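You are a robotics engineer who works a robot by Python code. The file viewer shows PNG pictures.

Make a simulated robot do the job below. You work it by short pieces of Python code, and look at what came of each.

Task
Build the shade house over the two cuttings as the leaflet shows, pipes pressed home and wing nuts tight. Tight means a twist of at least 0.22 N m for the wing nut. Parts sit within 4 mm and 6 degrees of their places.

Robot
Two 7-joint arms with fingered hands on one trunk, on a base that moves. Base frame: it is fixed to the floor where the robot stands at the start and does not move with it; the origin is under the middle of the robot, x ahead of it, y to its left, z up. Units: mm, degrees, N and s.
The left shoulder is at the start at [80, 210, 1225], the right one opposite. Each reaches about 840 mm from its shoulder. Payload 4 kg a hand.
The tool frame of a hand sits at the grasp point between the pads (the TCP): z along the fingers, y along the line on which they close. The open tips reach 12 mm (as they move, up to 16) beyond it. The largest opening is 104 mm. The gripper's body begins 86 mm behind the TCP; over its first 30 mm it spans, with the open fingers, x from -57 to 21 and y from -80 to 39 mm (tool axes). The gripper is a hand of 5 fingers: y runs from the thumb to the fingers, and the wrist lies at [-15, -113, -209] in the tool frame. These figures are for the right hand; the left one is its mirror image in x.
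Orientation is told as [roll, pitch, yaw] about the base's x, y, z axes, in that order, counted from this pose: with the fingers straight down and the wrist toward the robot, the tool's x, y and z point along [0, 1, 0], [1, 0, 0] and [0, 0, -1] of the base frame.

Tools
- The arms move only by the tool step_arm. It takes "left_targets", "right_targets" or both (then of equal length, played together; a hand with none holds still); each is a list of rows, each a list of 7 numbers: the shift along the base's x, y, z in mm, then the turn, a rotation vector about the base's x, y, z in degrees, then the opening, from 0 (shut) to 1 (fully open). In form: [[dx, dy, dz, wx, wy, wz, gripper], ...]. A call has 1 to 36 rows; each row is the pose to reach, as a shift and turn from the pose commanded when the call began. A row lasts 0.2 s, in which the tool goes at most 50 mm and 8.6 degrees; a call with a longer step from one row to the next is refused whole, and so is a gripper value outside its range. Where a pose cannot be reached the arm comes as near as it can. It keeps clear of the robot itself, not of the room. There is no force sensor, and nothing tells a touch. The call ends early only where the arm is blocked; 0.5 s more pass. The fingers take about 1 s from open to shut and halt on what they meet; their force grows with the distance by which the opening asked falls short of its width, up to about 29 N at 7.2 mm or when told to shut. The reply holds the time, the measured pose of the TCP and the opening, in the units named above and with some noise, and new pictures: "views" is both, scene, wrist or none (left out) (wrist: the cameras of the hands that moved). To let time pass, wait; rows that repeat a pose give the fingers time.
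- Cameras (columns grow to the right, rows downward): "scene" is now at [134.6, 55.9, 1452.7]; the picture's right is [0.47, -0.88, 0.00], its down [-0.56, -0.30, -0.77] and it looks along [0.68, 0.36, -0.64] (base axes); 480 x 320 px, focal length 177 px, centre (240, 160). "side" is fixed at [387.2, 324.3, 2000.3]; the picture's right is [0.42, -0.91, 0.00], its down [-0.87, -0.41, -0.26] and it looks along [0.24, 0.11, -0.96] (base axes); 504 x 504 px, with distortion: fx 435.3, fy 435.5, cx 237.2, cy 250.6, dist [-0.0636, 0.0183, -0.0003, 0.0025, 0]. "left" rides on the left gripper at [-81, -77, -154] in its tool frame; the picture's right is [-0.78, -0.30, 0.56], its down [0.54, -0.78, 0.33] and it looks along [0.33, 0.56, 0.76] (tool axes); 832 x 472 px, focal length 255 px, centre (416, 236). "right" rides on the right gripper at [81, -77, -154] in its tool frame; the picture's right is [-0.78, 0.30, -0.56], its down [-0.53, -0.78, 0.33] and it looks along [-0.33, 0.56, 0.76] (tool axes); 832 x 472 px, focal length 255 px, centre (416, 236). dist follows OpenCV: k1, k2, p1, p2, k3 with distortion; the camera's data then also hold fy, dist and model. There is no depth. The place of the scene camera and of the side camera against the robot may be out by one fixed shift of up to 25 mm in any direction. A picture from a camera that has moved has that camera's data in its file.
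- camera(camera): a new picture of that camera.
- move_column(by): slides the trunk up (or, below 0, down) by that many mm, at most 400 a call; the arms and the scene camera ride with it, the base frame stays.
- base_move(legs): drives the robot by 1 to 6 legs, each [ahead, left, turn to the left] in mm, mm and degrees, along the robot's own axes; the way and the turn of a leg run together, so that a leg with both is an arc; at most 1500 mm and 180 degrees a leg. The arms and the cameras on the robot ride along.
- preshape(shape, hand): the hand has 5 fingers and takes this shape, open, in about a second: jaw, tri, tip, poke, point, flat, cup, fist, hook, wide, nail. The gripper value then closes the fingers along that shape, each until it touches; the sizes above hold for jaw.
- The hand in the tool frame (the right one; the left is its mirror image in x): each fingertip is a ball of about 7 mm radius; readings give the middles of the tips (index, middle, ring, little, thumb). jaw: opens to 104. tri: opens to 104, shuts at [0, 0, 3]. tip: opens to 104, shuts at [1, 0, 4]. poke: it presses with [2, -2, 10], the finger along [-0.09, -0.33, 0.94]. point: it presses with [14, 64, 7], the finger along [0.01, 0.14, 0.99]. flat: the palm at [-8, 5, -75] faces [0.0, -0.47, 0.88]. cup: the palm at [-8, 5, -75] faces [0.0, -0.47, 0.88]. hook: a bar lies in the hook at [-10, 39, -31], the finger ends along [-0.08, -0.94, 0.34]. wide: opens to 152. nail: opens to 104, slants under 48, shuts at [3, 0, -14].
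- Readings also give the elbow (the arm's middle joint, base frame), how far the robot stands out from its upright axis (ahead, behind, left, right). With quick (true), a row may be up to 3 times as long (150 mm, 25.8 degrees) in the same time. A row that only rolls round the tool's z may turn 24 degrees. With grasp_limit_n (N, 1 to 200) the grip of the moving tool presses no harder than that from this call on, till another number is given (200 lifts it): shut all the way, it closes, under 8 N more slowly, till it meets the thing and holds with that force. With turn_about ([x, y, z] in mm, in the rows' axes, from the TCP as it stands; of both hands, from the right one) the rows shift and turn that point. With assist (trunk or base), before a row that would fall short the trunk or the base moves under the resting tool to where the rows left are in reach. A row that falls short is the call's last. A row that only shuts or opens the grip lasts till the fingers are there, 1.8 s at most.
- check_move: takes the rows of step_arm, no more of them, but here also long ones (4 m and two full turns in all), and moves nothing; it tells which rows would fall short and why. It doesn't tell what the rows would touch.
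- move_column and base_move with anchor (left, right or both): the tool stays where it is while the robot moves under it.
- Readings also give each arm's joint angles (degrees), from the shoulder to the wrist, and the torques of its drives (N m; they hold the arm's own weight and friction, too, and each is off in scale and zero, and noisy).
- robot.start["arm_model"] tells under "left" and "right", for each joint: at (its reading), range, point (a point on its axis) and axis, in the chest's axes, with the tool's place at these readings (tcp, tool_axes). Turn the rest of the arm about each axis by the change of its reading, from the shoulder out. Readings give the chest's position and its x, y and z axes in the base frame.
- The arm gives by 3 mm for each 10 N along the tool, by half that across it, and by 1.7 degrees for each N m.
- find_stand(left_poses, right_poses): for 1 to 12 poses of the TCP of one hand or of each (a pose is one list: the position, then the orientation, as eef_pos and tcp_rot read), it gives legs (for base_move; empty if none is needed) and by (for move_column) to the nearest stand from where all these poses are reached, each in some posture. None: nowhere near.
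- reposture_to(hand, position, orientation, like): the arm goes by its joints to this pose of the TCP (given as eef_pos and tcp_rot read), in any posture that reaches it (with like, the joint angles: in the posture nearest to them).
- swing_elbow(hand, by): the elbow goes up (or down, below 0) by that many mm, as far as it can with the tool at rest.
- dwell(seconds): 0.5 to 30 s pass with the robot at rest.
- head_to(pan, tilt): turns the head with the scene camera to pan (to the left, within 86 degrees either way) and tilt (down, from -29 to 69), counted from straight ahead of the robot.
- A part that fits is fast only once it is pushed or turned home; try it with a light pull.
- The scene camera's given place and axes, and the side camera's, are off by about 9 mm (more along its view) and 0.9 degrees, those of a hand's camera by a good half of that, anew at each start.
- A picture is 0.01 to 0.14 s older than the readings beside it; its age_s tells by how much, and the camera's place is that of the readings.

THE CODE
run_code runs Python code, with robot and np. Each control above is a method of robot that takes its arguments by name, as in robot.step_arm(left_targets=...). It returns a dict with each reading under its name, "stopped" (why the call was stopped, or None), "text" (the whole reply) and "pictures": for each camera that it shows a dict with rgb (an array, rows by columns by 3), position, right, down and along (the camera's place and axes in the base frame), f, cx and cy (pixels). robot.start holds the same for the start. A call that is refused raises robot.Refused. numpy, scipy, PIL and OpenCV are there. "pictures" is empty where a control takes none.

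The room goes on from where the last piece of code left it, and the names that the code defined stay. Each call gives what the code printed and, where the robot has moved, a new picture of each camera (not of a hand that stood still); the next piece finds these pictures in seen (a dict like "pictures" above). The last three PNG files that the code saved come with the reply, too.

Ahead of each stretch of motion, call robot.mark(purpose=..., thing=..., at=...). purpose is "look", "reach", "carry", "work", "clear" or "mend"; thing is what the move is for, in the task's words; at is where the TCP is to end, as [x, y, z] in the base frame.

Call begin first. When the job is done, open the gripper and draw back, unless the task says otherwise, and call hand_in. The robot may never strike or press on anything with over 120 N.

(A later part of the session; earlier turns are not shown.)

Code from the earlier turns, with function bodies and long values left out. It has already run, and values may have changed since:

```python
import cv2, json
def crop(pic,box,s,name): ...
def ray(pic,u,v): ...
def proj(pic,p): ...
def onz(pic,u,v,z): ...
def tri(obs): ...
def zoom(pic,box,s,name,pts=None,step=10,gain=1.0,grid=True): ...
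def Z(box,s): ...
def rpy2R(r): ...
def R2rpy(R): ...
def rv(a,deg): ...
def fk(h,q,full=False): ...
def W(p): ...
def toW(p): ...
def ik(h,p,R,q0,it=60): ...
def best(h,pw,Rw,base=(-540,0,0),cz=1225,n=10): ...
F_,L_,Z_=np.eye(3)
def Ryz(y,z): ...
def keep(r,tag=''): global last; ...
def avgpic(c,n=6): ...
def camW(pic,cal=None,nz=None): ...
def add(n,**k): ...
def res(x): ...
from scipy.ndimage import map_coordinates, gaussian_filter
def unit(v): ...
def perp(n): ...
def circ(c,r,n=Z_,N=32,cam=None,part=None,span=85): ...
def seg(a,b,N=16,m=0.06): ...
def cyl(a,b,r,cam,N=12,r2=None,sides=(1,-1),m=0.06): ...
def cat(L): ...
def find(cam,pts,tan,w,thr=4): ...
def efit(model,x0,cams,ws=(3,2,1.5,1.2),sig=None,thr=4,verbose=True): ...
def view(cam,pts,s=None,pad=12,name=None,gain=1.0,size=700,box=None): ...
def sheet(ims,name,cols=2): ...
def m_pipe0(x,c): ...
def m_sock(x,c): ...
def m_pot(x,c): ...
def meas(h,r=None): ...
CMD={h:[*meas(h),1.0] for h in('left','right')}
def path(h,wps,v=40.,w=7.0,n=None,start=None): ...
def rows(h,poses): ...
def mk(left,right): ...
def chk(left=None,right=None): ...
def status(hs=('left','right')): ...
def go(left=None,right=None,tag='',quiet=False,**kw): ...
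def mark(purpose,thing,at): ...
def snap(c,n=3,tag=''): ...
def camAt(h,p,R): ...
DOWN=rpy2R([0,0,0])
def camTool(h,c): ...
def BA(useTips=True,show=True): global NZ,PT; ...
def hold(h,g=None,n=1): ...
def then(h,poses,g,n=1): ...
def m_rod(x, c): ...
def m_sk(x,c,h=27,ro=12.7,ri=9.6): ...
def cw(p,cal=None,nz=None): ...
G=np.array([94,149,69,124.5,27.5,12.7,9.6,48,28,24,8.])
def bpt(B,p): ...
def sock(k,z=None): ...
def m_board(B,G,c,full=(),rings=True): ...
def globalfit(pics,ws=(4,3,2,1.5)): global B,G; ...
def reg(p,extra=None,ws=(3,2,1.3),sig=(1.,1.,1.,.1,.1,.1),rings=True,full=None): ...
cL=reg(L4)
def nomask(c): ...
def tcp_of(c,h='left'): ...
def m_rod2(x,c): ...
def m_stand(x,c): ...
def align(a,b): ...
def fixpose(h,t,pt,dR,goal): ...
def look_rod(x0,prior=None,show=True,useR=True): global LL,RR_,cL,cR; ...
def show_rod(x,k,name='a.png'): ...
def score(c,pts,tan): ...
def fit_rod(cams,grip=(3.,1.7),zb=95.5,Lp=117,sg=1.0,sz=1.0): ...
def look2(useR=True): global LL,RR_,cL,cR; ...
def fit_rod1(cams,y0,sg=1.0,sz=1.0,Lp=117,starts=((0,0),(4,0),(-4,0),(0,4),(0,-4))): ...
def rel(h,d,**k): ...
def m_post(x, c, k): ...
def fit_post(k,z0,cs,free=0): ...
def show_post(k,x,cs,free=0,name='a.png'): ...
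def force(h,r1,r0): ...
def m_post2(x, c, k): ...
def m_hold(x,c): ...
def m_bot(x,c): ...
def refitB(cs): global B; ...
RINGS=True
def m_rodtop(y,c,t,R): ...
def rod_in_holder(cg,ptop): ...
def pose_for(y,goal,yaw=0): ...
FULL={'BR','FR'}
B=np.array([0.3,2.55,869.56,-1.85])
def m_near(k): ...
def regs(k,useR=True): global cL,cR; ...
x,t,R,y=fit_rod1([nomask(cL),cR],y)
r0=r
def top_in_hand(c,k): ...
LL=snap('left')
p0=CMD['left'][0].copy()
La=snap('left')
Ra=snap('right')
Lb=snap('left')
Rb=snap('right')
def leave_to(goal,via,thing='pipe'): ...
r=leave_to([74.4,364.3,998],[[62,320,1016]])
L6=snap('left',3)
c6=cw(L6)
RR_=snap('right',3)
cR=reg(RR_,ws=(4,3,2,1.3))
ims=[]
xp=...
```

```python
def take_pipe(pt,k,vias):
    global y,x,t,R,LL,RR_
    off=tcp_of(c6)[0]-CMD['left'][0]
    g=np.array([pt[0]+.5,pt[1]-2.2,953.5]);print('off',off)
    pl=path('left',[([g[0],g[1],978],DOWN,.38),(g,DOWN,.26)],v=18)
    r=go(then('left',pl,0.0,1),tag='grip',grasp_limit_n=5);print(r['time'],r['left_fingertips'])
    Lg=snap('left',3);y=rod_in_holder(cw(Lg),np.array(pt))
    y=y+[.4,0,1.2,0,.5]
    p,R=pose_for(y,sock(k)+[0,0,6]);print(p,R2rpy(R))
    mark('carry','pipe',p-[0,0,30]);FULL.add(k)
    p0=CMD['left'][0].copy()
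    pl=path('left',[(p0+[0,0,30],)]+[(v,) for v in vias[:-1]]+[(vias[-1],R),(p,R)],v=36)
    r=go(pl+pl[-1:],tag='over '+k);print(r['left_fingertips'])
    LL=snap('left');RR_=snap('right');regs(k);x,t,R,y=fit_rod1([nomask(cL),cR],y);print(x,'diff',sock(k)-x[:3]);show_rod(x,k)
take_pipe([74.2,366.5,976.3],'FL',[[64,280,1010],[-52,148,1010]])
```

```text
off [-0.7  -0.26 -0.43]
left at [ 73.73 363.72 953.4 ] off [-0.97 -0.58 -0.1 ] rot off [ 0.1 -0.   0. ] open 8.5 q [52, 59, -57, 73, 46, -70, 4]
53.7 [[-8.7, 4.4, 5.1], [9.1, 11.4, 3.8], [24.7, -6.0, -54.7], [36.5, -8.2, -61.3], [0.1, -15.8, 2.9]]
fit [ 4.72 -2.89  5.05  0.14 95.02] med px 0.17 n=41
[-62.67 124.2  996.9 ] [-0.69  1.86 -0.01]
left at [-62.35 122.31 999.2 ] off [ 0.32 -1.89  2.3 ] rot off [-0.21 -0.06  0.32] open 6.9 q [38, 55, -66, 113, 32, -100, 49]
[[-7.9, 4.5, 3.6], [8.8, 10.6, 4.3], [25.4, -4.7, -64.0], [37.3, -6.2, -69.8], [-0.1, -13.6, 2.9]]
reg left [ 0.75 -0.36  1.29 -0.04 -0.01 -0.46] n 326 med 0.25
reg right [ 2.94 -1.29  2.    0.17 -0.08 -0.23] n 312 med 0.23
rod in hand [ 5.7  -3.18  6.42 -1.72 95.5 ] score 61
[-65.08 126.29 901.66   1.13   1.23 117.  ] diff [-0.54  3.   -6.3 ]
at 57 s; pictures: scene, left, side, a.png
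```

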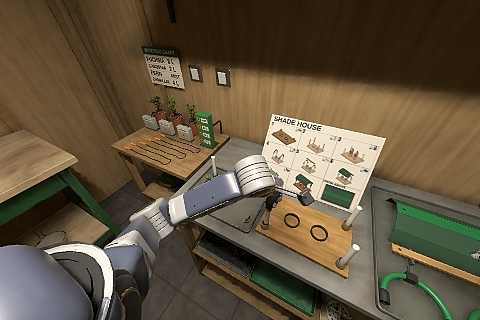

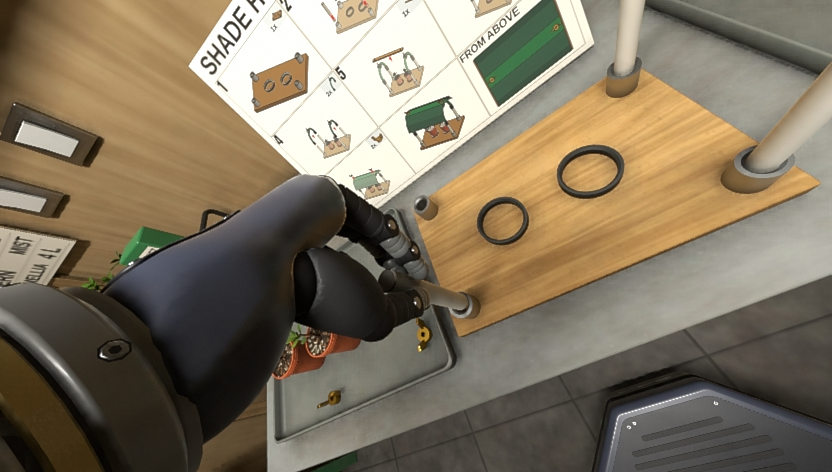

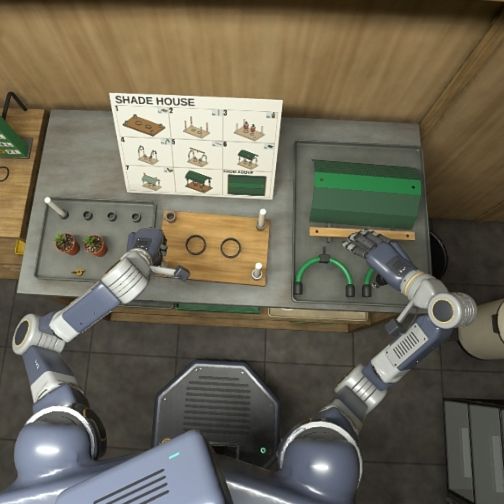

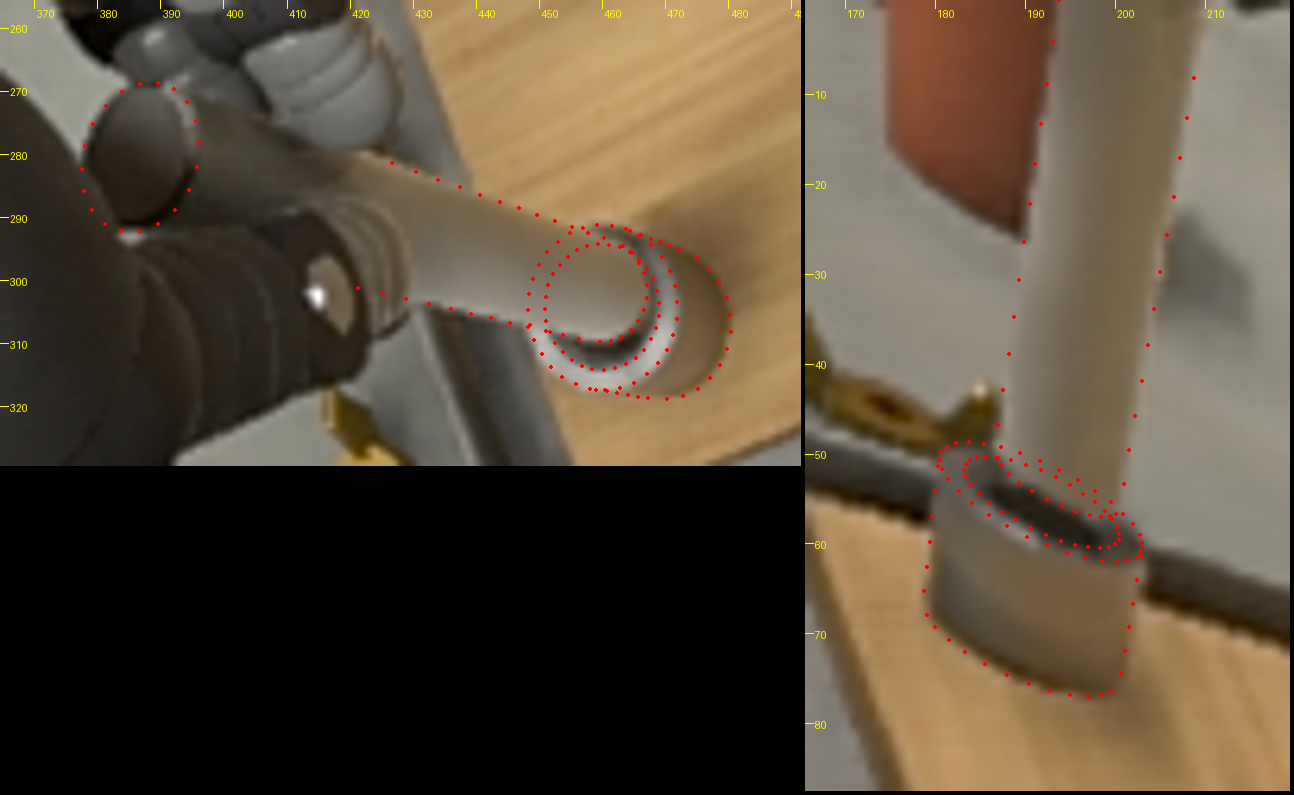

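```python
def fine(k,h=2.5):
    global x,t,R,y,LL,RR_
    dR=align([x[3]/100,x[4]/100,1],Z_);p,R=fixpose('left',t,x[:3],dR,sock(k)+[0,0,h])
    go(path('left',[(p,R)],n=2),tag='rim '+k)
    LL=snap('left');RR_=snap('right');regs(k);x,t,R,y=fit_rod1([nomask(cL),cR],y);print(x,'diff',sock(k)-x[:3]);show_rod(x,k)
fine('FL')
```

```text
left at [-64.42 125.97 995.5 ] off [-0.13 -0.05  2.42] rot off [ 0.18 -0.01  0.19] open 6.9 q [39, 55, -68, 114, 31, -100, 49]
reg left [ 1.13 -0.8   1.76 -0.07 -0.01 -0.36] n 329 med 0.23
reg right [ 2.96 -1.18  2.29  0.18 -0.11 -0.2 ] n 313 med 0.23
rod in hand [ 5.8  -3.08  6.76 -1.48 95.53] score 61
[-66.57 131.17 897.49   0.11  -0.87 117.  ] diff [ 0.95 -1.87 -2.13]
at 58 s; pictures: scene, left, side, a.png
```

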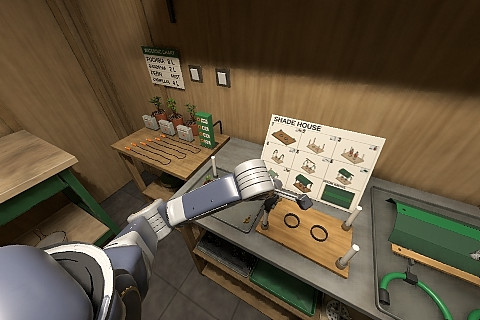

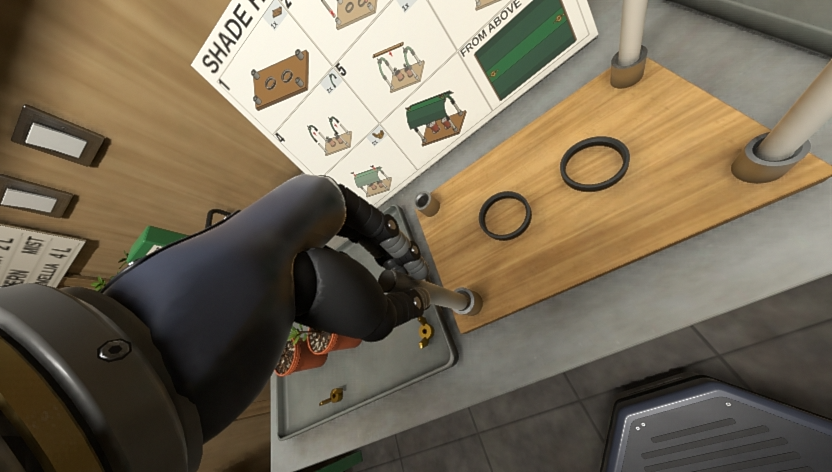

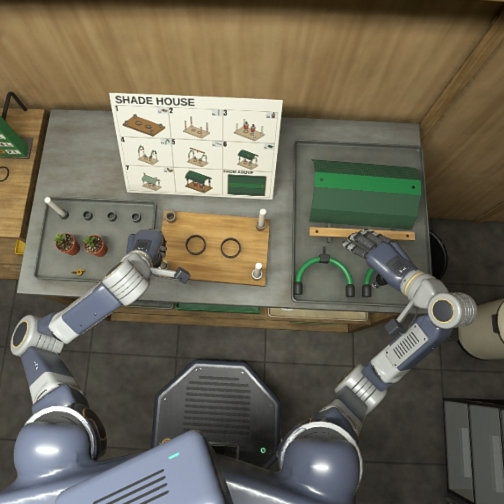

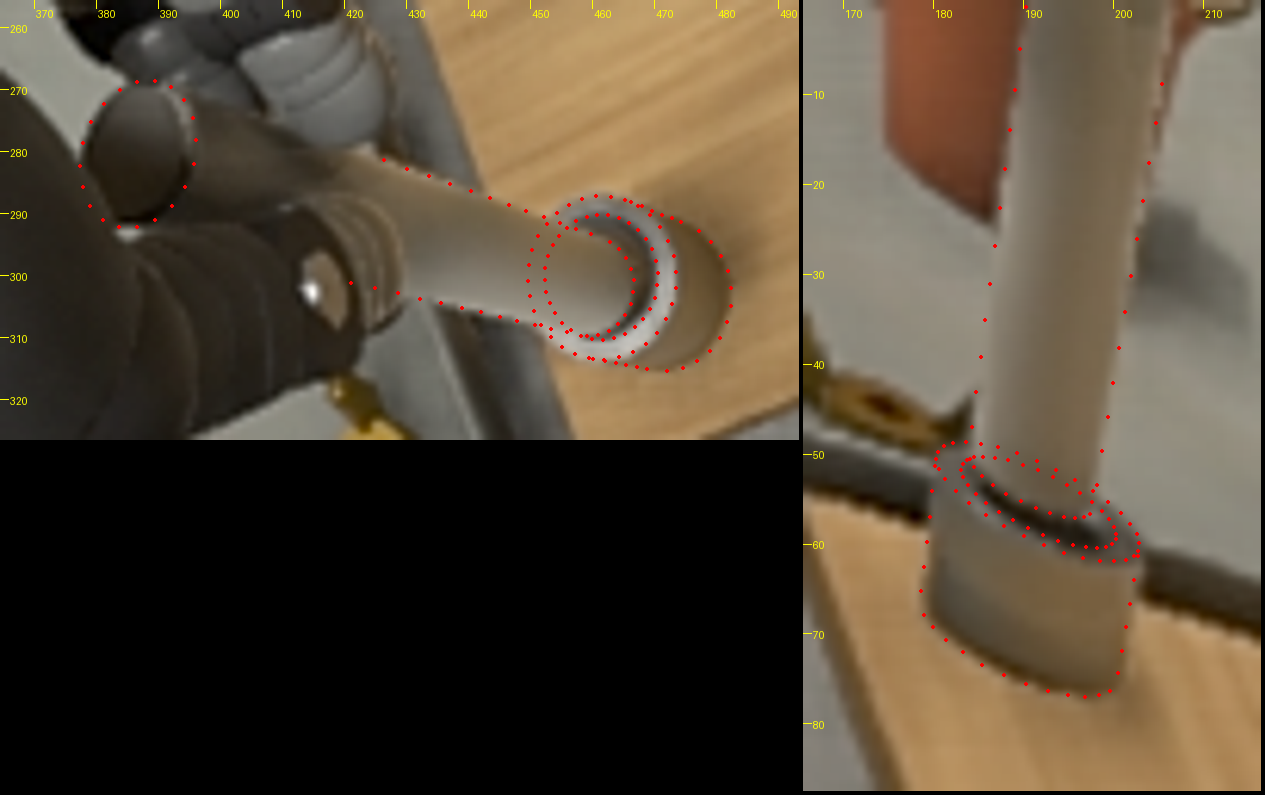

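```python
def seat(k,gain=.9):
    global r0
    d=sock(k)-x[:3];p0=CMD['left'][0]+[gain*d[0],gain*d[1],0];dz=d[2]-24
    mark('work','pipe',p0+[0,0,dz-2])
    Lh=LL
    r0=go([(p0,CMD['left'][1],0.)]*2+path('left',[(p0+[0,0,dz],)],v=6,start=(p0,CMD['left'][1],0.)),tag='in '+k)
    Li=snap('left',2);c=reg(Li,m_near(k));t1=tcp_of(c)[0]
    a=Lh['rgb'][262:298,372:402].astype(float).mean(2);b=Li['rgb'][262:298,372:402].astype(float).mean(2)
    sh=cv2.phaseCorrelate(a,b)[0];print('tcp',t1,'went down',t[2]-t1[2],'top moved px',sh)
    ims=[zoom(p,(365,245,485,325),4,None,gain=1.5) for p in(Lh,Li)]
    if abs(t[2]-t1[2]+dz)<3.5 and np.hypot(*sh)<3.5:
        p1=CMD['left'][0].copy()
        r=go(hold('left')+path('left',[(p1+[0,0,-16],)],v=4),grasp_limit_n=200,tag='press '+k);print('force',force('left',r,r0));La=snap('left',2)
        r=go(path('left',[(p1+[0,0,4.5],)],n=5),grasp_limit_n=6,tag='pull '+k);print('force',force('left',r,r0));Lb=snap('left',2)
        ims+=[zoom(p,(365,245,485,325),4,None,gain=1.5) for p in(La,Lb)]
        for p in(La,Lb): print('tcp',tcp_of(reg(p,m_near(k)))[0])
    sheet(ims,'a.png')
seat('FL')
```

```text
left at [-65.13 125.28 967.9 ] off [-1.69  0.95  0.96] rot off [ 0.18 -0.01  0.19] open 7.0 q [41, 51, -72, 113, 26, -96, 49]
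reg left [-0.04 -0.6   1.55  0.06  0.01 -0.31] n 310 med 0.26
tcp [-62.98 122.8  966.  ] went down 26.97816015226033 top moved px (0.045694263903422794, 0.0785108773624259)
left at [-61.04 119.71 954.9 ] off [ 2.4  -4.62  3.96] rot off [ 0.08 -0.31 -0.11] open 0.5 q [42, 49, -74, 113, 24, -94, 48]
force [-4.99  5.05 -4.06]
left at [-64.11 123.03 971.8 ] off [-0.67 -1.31  0.36] rot off [ 0.08 -0.01  0.09] open 0.0 q [40, 51, -72, 113, 27, -96, 49]
force [-1.82  3.17  3.69]
reg left [ 1.6  -1.67 -0.9  -0.01 -0.24 -0.14] n 184 med 0.69
tcp [-60.72 117.51 957.73]
reg left [ 0.95 -0.2  -1.23  0.01 -0.12 -0.43] n 133 med 0.72
tcp [-64.36 121.55 972.16]
at 63 s; pictures: scene, left, side, a.png
```

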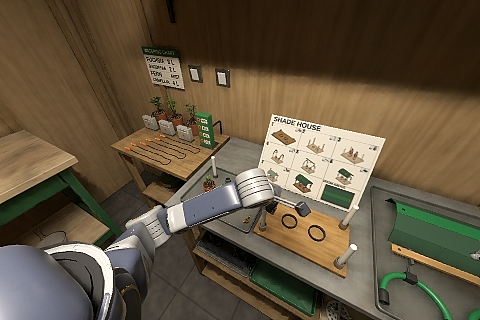

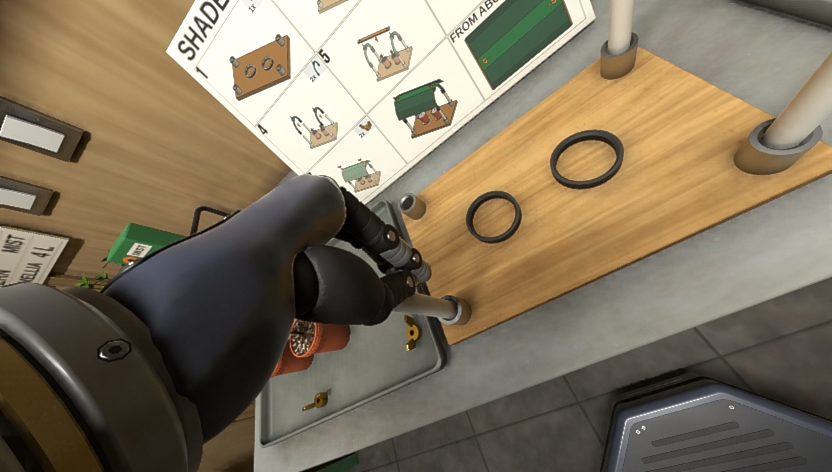

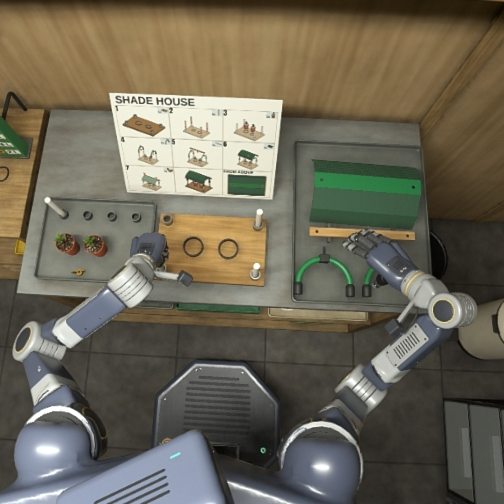

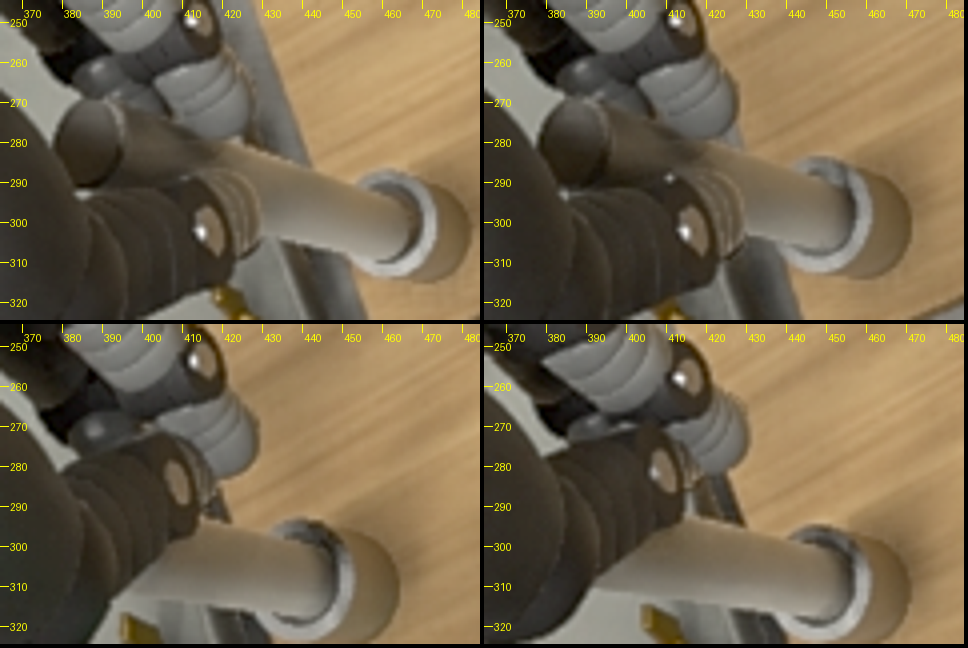

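```python
LL=snap('left');RR_=snap('right');SS=snap('side')
def findB(cs,rng_=(-12,-8,-4,0,4,8,12),yaws=(-2,-1,0,1,2)):
    global B
    best_=[]
    cs2=[]
    for c in cs:
        g=np.sqrt(sum(cv2.Sobel(c['f32'][...,i],cv2.CV_32F,a,1-a)**2 for i in range(3) for a in(0,1)));cs2.append((c,gaussian_filter(np.minimum(g,120),1.2)))
    for a in rng_:
        for b in rng_:
            for w in yaws:
                Bx=B+[a,b,0,w];s=0
                for c,g in cs2:
                    u=proj(c,m_board(Bx,G,c,FULL,RINGS)[0]);s+=map_coordinates(g,[u[:,1],u[:,0]],order=1,cval=0).sum()
                best_.append((s,Bx))
    B=max(best_,key=lambda o:o[0])[1];print('coarse',B);refitB(cs)
findB([cw(LL),cw(RR_,nz=np.array([1,-1,1,.1,-.1,-.2]))],rng_=(-12,-9,-6,-3,0,3,6,9,12))
regs('FL');t,R=tcp_of(cL);print('tcp',t,'socket in tool',R.T@(sock('FL')-t),last['left_fingertips'])
sheet([view(c,np.r_[m_board(B,G,c,FULL)[0],m_post2([0,0,989.5],c,'FL')[0]],size=800) for c in(cL,cR)],'a.png')
zoom(SS,(110,190,290,300),7,'b.png')
```

```text
coarse [ -5.7    8.55 869.56  -0.85]
fit [-4.43  9.37 -0.63] med px 0.38 n=553
reg left [ 0.85  0.02  2.    0.16  0.06 -0.09] n 301 med 0.25
reg right [ 0.12 -1.46  1.11  0.06 -0.09 -0.2 ] n 310 med 0.24
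tcp [-62.43 122.3  969.53] socket in tool [12.55 -9.32 74.32] [[-9.1, 1.5, 3.5], [8.4, 4.1, 2.8], [26.1, -3.9, -66.4], [36.6, -5.0, -70.6], [-0.4, 1.5, 0.9]]
at 63 s; pictures: a.png, b.png
```

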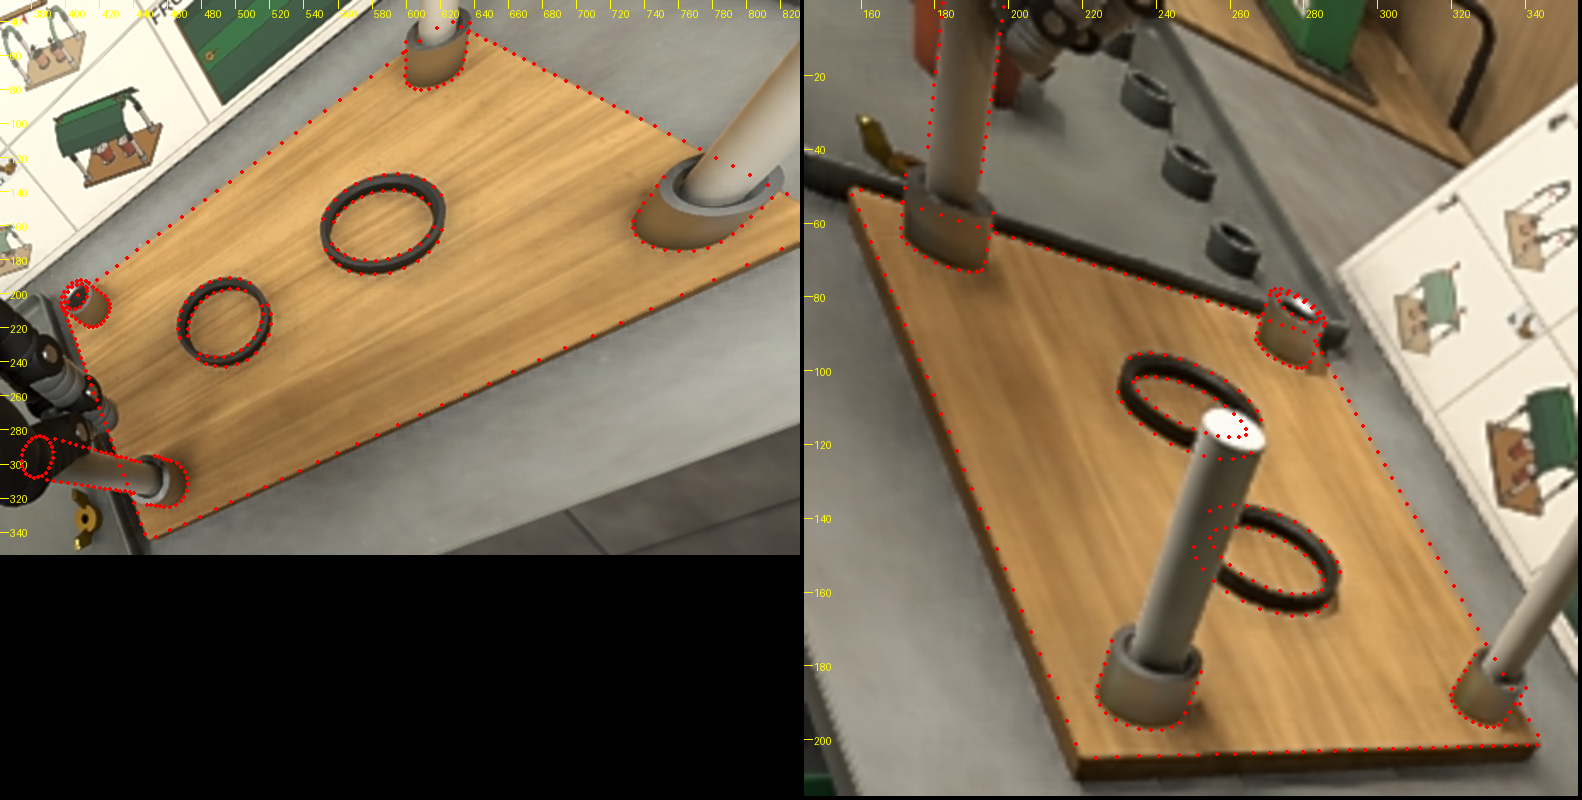

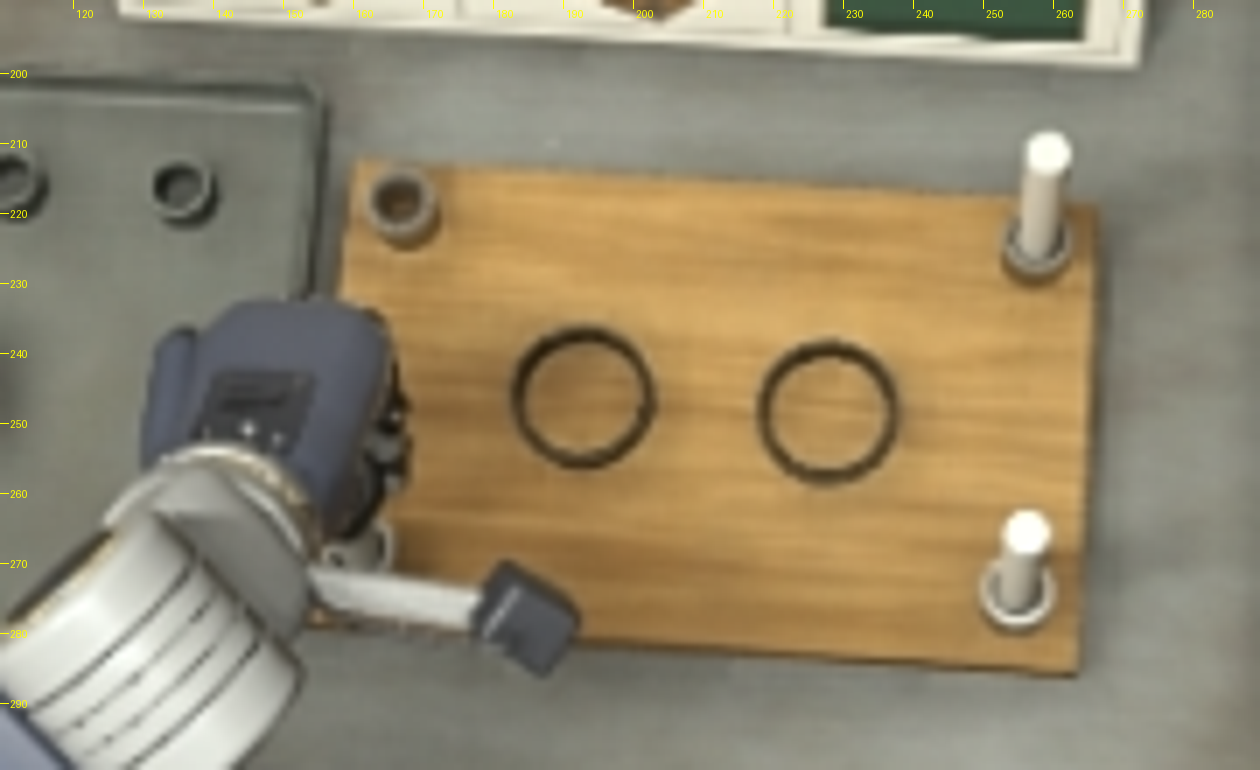

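```python
s=sock('FL');mark('mend','pipe',[s[0],s[1],967])
p0=CMD['left'][0].copy()
pl=path('left',[(p0+[1.5,-2.5,10],),(p0+[1.5,-2.5,34],None,0.),([s[0]+.5,s[1]+1,1008],DOWN,.36)],v=14)
r=go(pl+pl[-1:],tag='above FL')
LL=snap('left');RR_=snap('right');regs('FL');t,R=tcp_of(cL)
xp=efit(lambda x,c:m_post2(x,c,'FL'),[0,0,989.5],[nomask(cL),cR],ws=(3,2,1.2));top=sock('FL',120)+np.r_[xp[:2],0]
print('tcp',t,'cmd',CMD['left'][0],'pipe in tool',R.T@(top-t),r['left_fingertips'])
sheet([view(c,m_post2(xp,c,'FL')[0],size=700,pad=30) for c in(cL,)],'a.png')
```

```text
left at [ -73.    134.03 1009.5 ] off [-0.46 -1.65  1.5 ] rot off [-0.3  0.3  0.2] open 36.7 q [41, 55, -67, 117, 32, -101, 49]
reg left [-0.18  0.81  1.62  0.19  0.12 -0.09] n 332 med 0.21
reg right [-0.83 -1.48  0.1  -0.   -0.14 -0.11] n 306 med 0.23
fit [  0.65   1.49 987.61] med px 0.31 n=74
tcp [ -71.13  134.61 1007.95] cmd [ -72.54  135.68 1008.  ] pipe in tool [ 1.68 -1.28 18.38] [[-9.1, 26.2, 4.1], [8.8, 26.6, 4.0], [24.9, -7.1, -55.1], [37.0, -8.8, -61.8], [-0.7, -25.8, 2.6]]
at 65 s; pictures: scene, left, side, a.png
```

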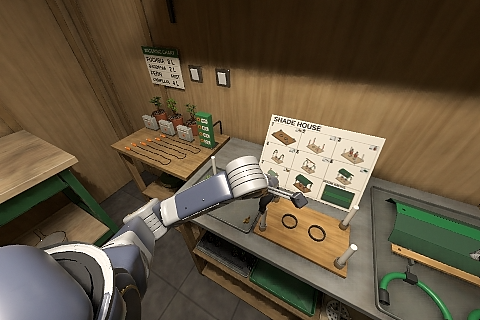

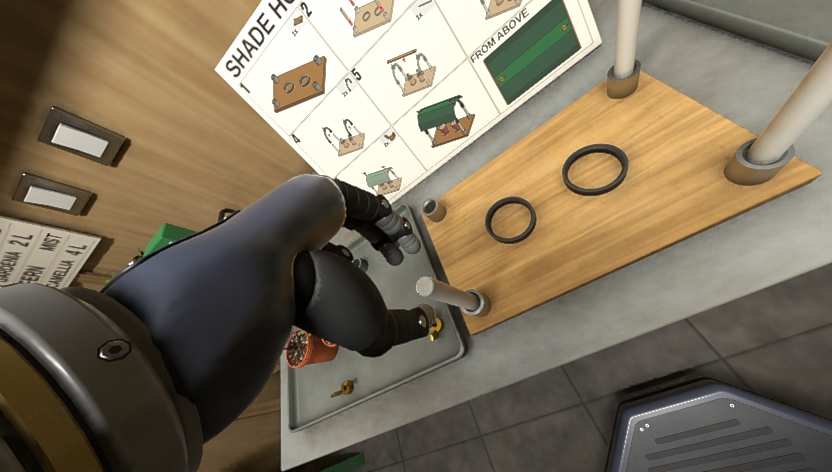

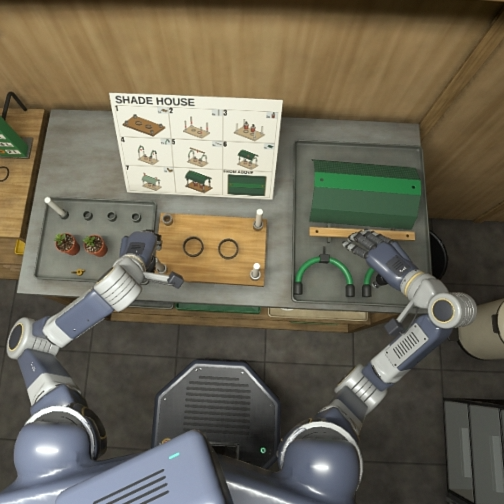

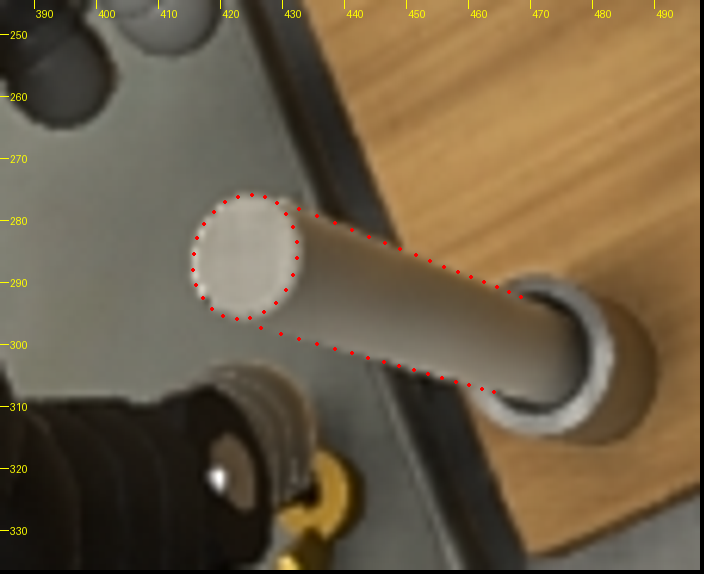

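```python
p0=CMD['left'][0]+[0,.8,0];p1=np.r_[p0[:2],968.5]
pl=path('left',[(np.r_[p0[:2],990],DOWN,.32),(p1,DOWN,.24)],v=16)
r0=go(then('left',pl,0.,1),grasp_limit_n=16,tag='regrip FL');print(r0['left_fingertips']);Li=snap('left',2)
def press_pull(k,p1,Li):
    r=go(path('left',[(p1+[0,0,-14],)],v=4),grasp_limit_n=16,tag='press '+k);print('force',force('left',r,r0),r['left_fingertips']);La=snap('left',2)
    r=go(path('left',[(p1+[0,0,5],)],n=5),grasp_limit_n=6,tag='pull '+k);print('force',force('left',r,r0),r['left_fingertips']);Lb=snap('left',2)
    for p in(Li,La,Lb): print('tcp',tcp_of(reg(p,m_near(k)))[0])
    sheet([zoom(p,(365,245,485,325),4,None,gain=1.5) for p in(Li,La,Lb)],'a.png',cols=3)
mark('work','pipe',p1);press_pull('FL',p1,Li)
```

```text
left at [-71.22 136.   969.5 ] off [ 1.32 -0.48  1.  ] rot off [-0.3  0.3  0.2] open 7.9 q [45, 49, -74, 116, 26, -95, 47]
[[-8.9, 8.1, 4.7], [9.3, 9.1, 3.8], [24.7, -6.2, -59.9], [35.6, -8.7, -64.9], [-0.2, -13.4, 3.0]]
left at [-71.31 136.57 965.8 ] off [ 1.23  0.1  11.3 ] rot off [-0.3 -0.8  0.3] open 8.3 q [46, 49, -75, 116, 25, -94, 47]
force [  0.76  -3.75 -28.09] [[-9.1, 6.8, 3.0], [7.7, 8.6, 2.7], [25.5, -5.1, -65.3], [37.1, -6.0, -69.4], [-1.3, -13.9, 2.5]]
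left at [-73.63 134.07 972.  ] off [-1.09 -2.41 -1.5 ] rot off [-0.4  0.2  0.1] open 7.1 q [44, 50, -73, 117, 26, -96, 48]
force [-0.88  1.17  6.91] [[-9.1, 7.9, 3.1], [8.9, 10.6, 4.1], [25.5, -5.1, -65.3], [37.1, -6.0, -69.4], [-1.3, -13.9, 2.5]]
reg left [ 0.74 -0.8   2.17  0.15  0.03 -0.13] n 311 med 0.24
tcp [-70.05 135.48 966.68]
reg left [-0.24 -1.04  1.9   0.23  0.01 -0.08] n 308 med 0.25
tcp [-69.88 135.83 964.3 ]
reg left [-2.32  3.2   4.63  0.73  0.33 -0.26] n 313 med 0.26
tcp [-70.49 135.51 967.58]
at 70 s; pictures: scene, left, side, a.png
```

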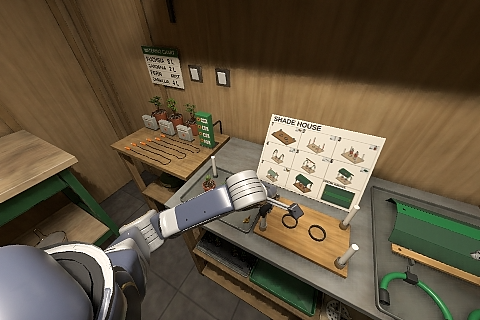

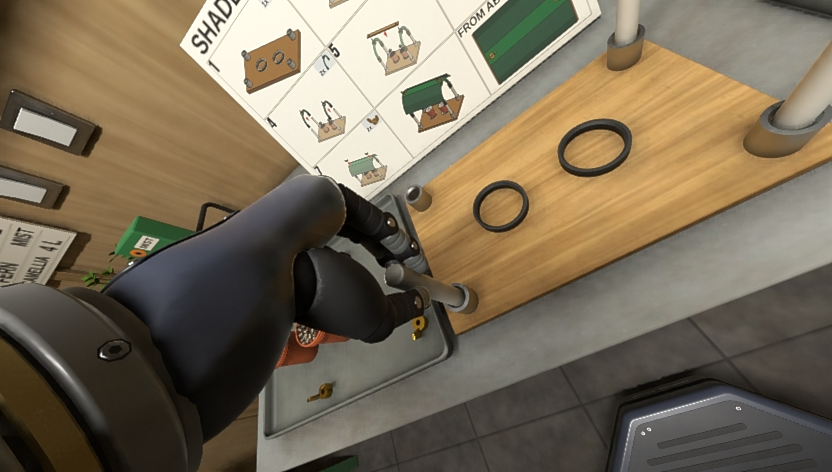

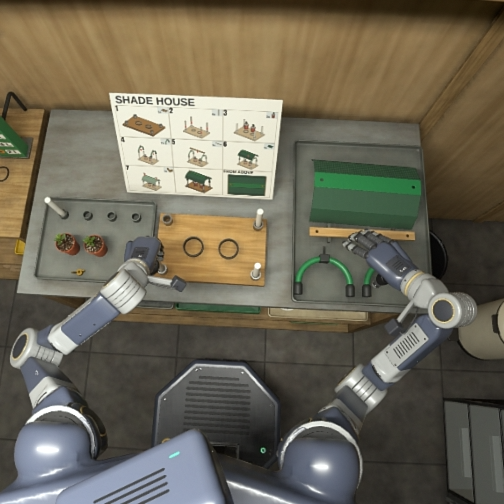

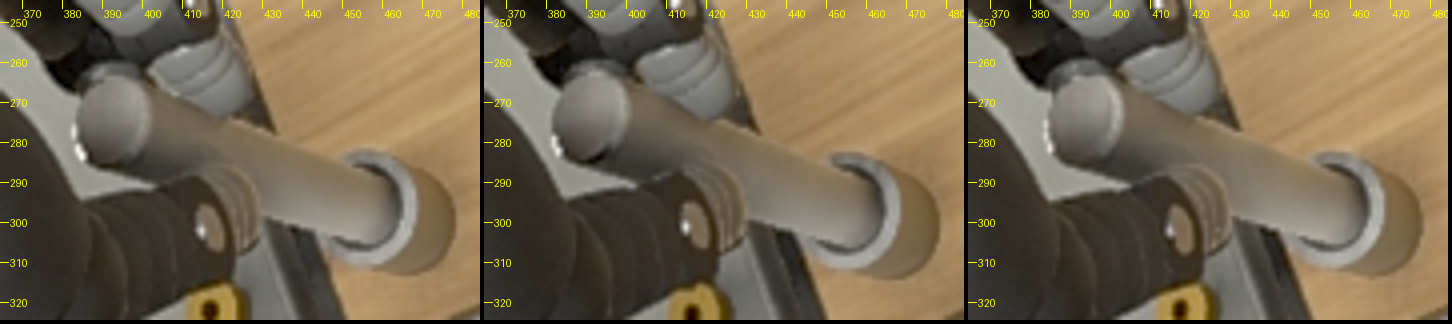

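```python
go(rel('left',[0,0,-5],n=2),quiet=True,views='none')
r=leave_to([74.0,436,998],[[55,385,1016]])
L6=snap('left',3);c6=cw(L6)
p1_=efit(m_stand,[74.5,436.4,976.3],[nomask(c6)],ws=(2.5,1.5,1),sig=np.array([5,5,.1]));t,R=tcp_of(c6);print(t,'in tool',R.T@(p1_-t))
RR_=snap('right',3);refitB([cw(RR_,nz=np.array([0,-1.3,.7,.03,-.1,-.17]))])
```

```text
left at [ 75.1  435.04 999.2 ] off [ 1.1  -0.96  1.2 ] rot off [-0.   0.1  0.2] open 50.4 q [55, 67, -52, 64, 54, -73, -6]
fit [ 74.3  436.89 976.31] med px 0.14 n=52
[  75.56  434.54 1001.1 ] in tool [ 2.44 -1.25 24.79]
fit [-7.29  8.89 -0.34] med px 0.21 n=282
at 77 s; pictures: scene, left, side
```

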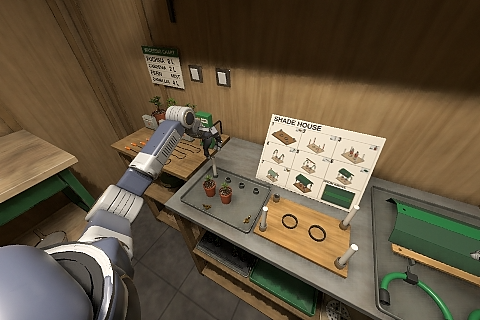

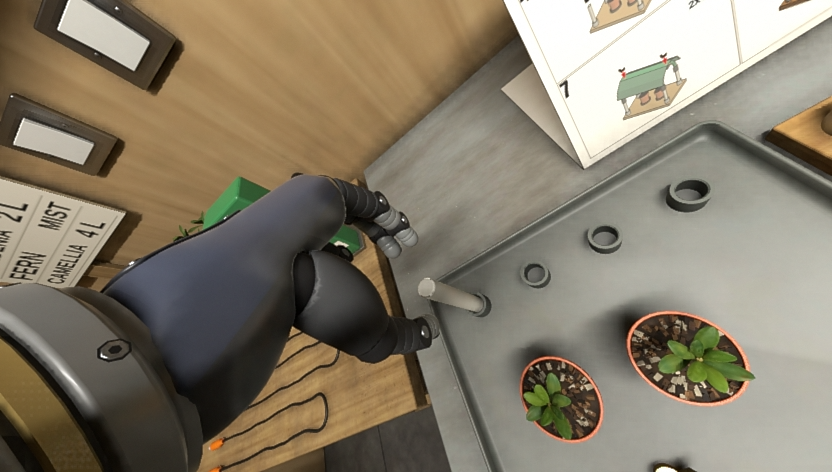

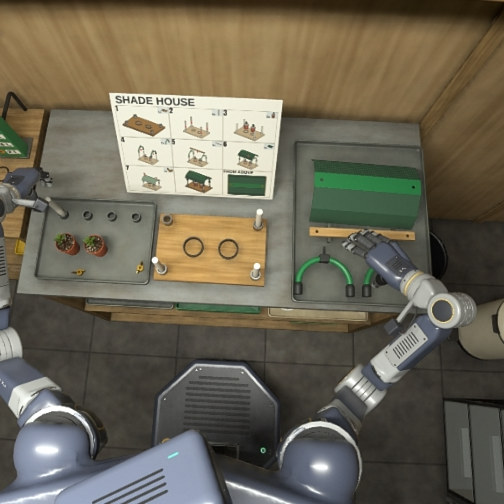

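```python
B=np.array([-5.8,9.1,869.56,-.45])
g=np.array([74.0,437.6,953.5])
pl=path('left',[([g[0],g[1],978],DOWN,.38),(g,DOWN,.26)],v=18)
r=go(then('left',pl,0.0,1),tag='grip',grasp_limit_n=5);print(r['time'],r['left_fingertips'])
Lg=snap('left',3);y=rod_in_holder(cw(Lg),np.array([74.4,436.7,976.3]));y=y+[.4,0,1.0,-.5,.5]
k='BL';p,R=pose_for(y,sock(k)+[0,0,6]);print(p,R2rpy(R))
mark('carry','pipe',p-[0,0,30]);FULL.add(k)
p0=CMD['left'][0].copy()
pl=path('left',[(p0+[0,0,30],),([73,400,1010],),([66,165,1010],R),(p,R)],v=36)
r=go(pl+pl[-1:]*3,tag='over '+k);print(r['left_fingertips'])
LL=snap('left');RR_=snap('right');regs(k);x,t,R,y=fit_rod1([nomask(cL),cR],y);print(x,'diff',sock(k)-x[:3]);show_rod(x,k)
```

```text
left at [ 73.63 435.43 954.7 ] off [-0.37 -2.17  1.2 ] rot off [-0.1  0.1  0.2] open 8.5 q [55, 62, -53, 63, 52, -68, -8]
79.1 [[-7.8, 6.1, 2.9], [7.6, 12.2, 3.5], [24.9, -7.0, -57.4], [36.7, -8.6, -63.5], [0.0, -14.5, 2.9]]
fit [ 3.73 -1.78  2.31 -0.01 95.98] med px 0.16 n=46
[ 66.97 128.95 997.79] [0.5  0.77 0.  ]
left at [ 67.74 127.21 996.8 ] off [ 0.77 -1.73 -0.99] rot off [-0.3   0.03  0.1 ] open 7.7 q [28, 64, -62, 84, 35, -85, 40]
[[-9.2, 6.0, 4.5], [8.6, 10.9, 3.6], [25.1, -5.0, -65.0], [37.3, -6.6, -70.0], [0.0, -14.5, 2.9]]
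reg left [-1.16  0.79  1.6   0.39  0.23 -0.02] n 214 med 0.29
reg right [ 0.17 -1.54  0.76 -0.03 -0.   -0.09] n 286 med 0.25
rod in hand [ 3.53 -2.    2.13 -3.4  95.59] score 65
[ 63.34 130.05 899.84   2.25   1.74 117.  ] diff [ 1.82  3.05 -4.49]
at 83 s; pictures: scene, left, side, a.png
```

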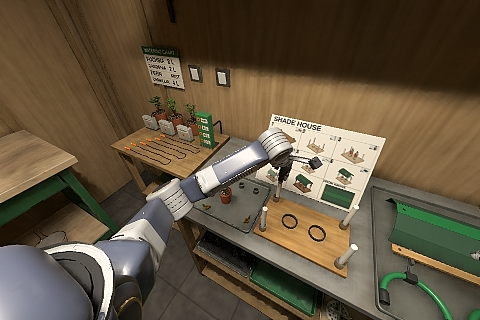

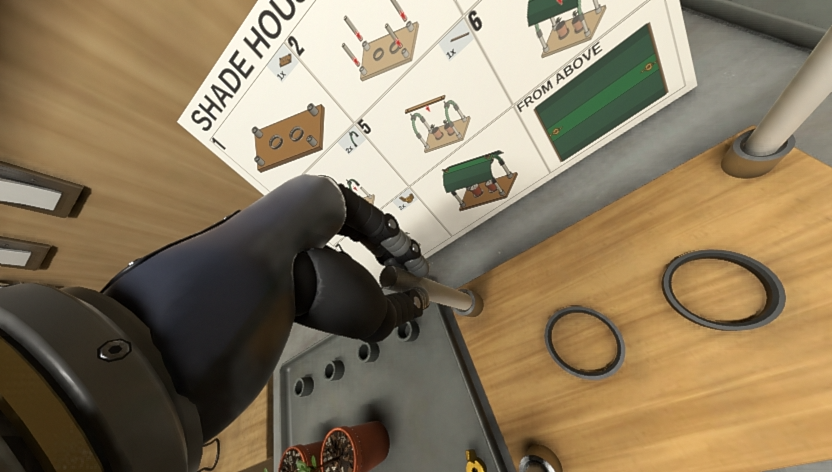

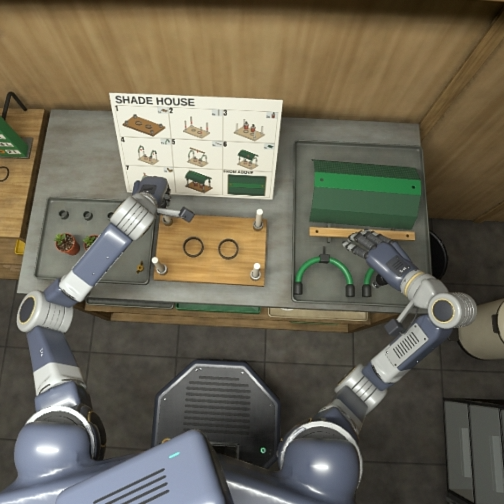

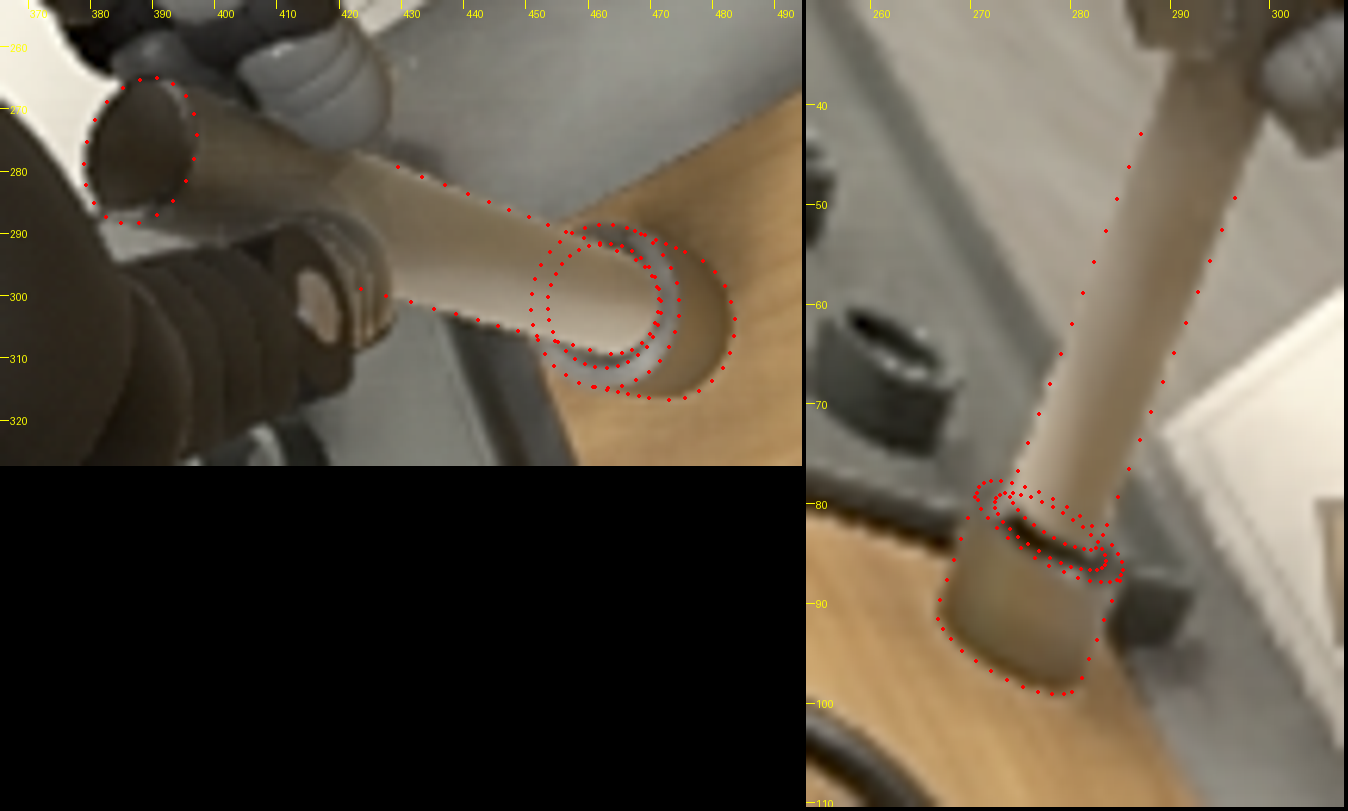

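```python
dR=align([x[3]/100,x[4]/100,1],Z_);d=sock(k)-x[:3]
p,R=fixpose('left',t,x[:3],dR,x[:3]+[.8*d[0],.8*d[1],d[2]+3])
pl=path('left',[(p,R)],n=2);go(pl+pl[-1:],tag='rim '+k)
LL=snap('left');RR_=snap('right');regs(k);x,t,R,y=fit_rod1([nomask(cL),cR],y);print(x,'diff',sock(k)-x[:3]);show_rod(x,k)
```

```text
left at [ 66.6  129.19 998.4 ] off [ 0.33 -0.53  2.08] rot off [-0.1   0.21 -0.01] open 7.7 q [28, 64, -62, 85, 33, -85, 40]
reg left [ 2.02 -0.54  0.78 -0.13 -0.29  0.16] n 198 med 0.25
reg right [-0.04 -1.38  0.87 -0.    0.01 -0.07] n 295 med 0.24
rod in hand [ 3.22 -2.2  -0.36 -5.58 95.66] score 66
[ 61.37 129.67 902.2    2.95   0.79 117.  ] diff [ 3.78  3.43 -6.84]
at 84 s; pictures: scene, side, a.png
```

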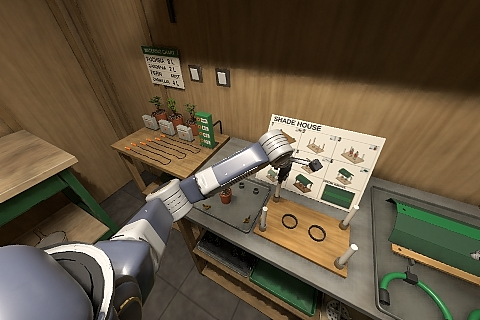

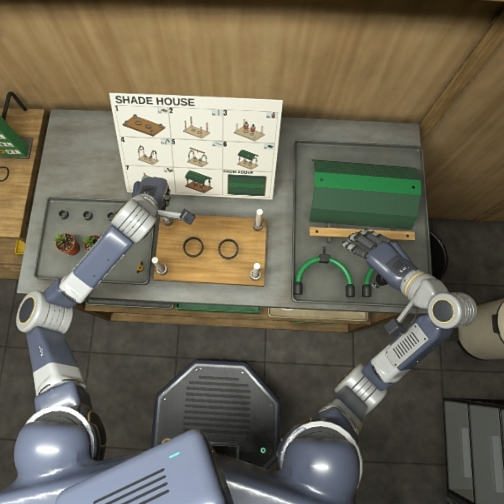

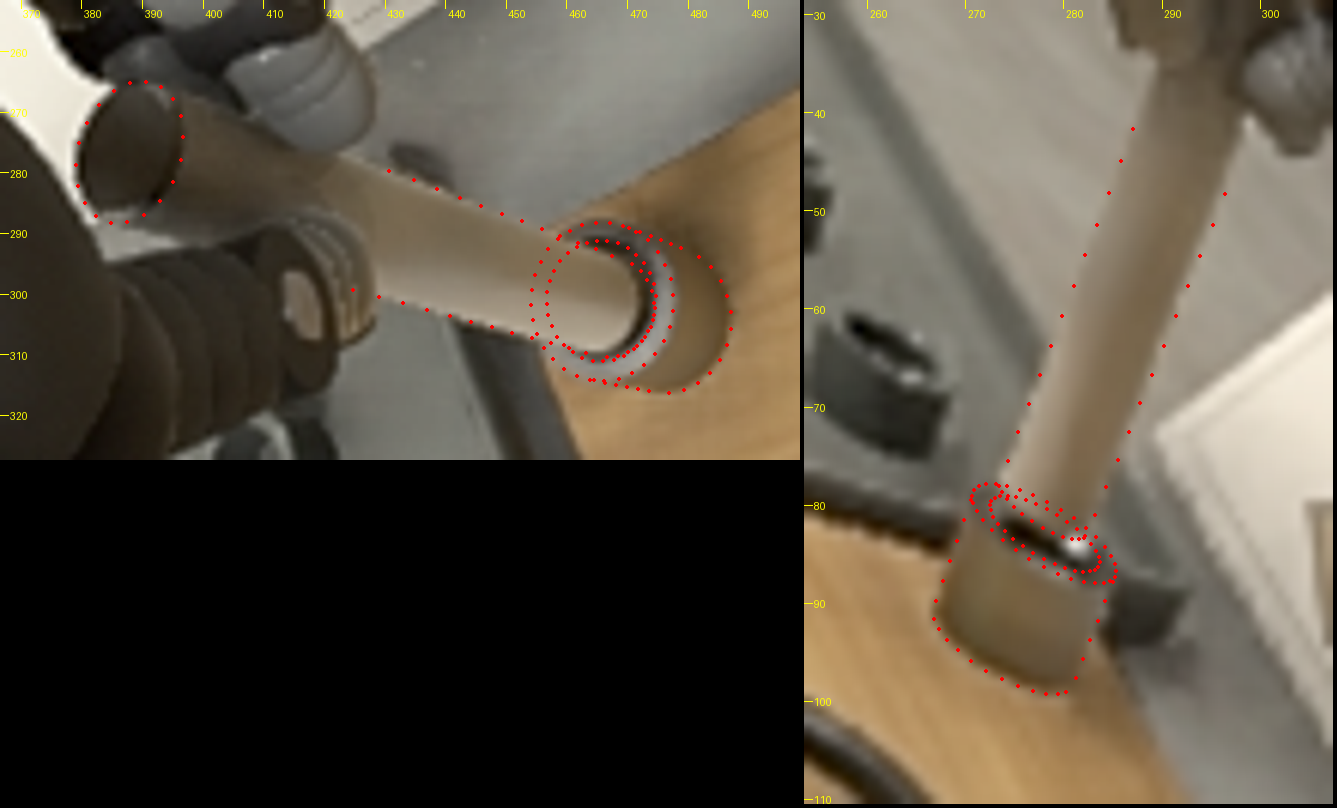

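```python
x,t,R,y=fit_rod1([nomask(cL),cR],[3.5,-2,2.5,-3,95.6],starts=((0,0),(1,1)),sg=.5,sz=.5);print(x,'diff',sock(k)-x[:3],t);show_rod(x,k)
print(sock(k)-(t+R@[2.13,-3.4,95.6]))
```

```text
rod in hand [ 3.57 -1.94  1.81 -3.82 95.61] score 60
[ 63.13 131.84 902.33   1.35  -1.15 117.  ] diff [ 2.03  1.26 -6.97] [ 66.34 127.13 997.86]
[ 1.62  0.94 -6.99]
at 84 s; pictures: a.png
```

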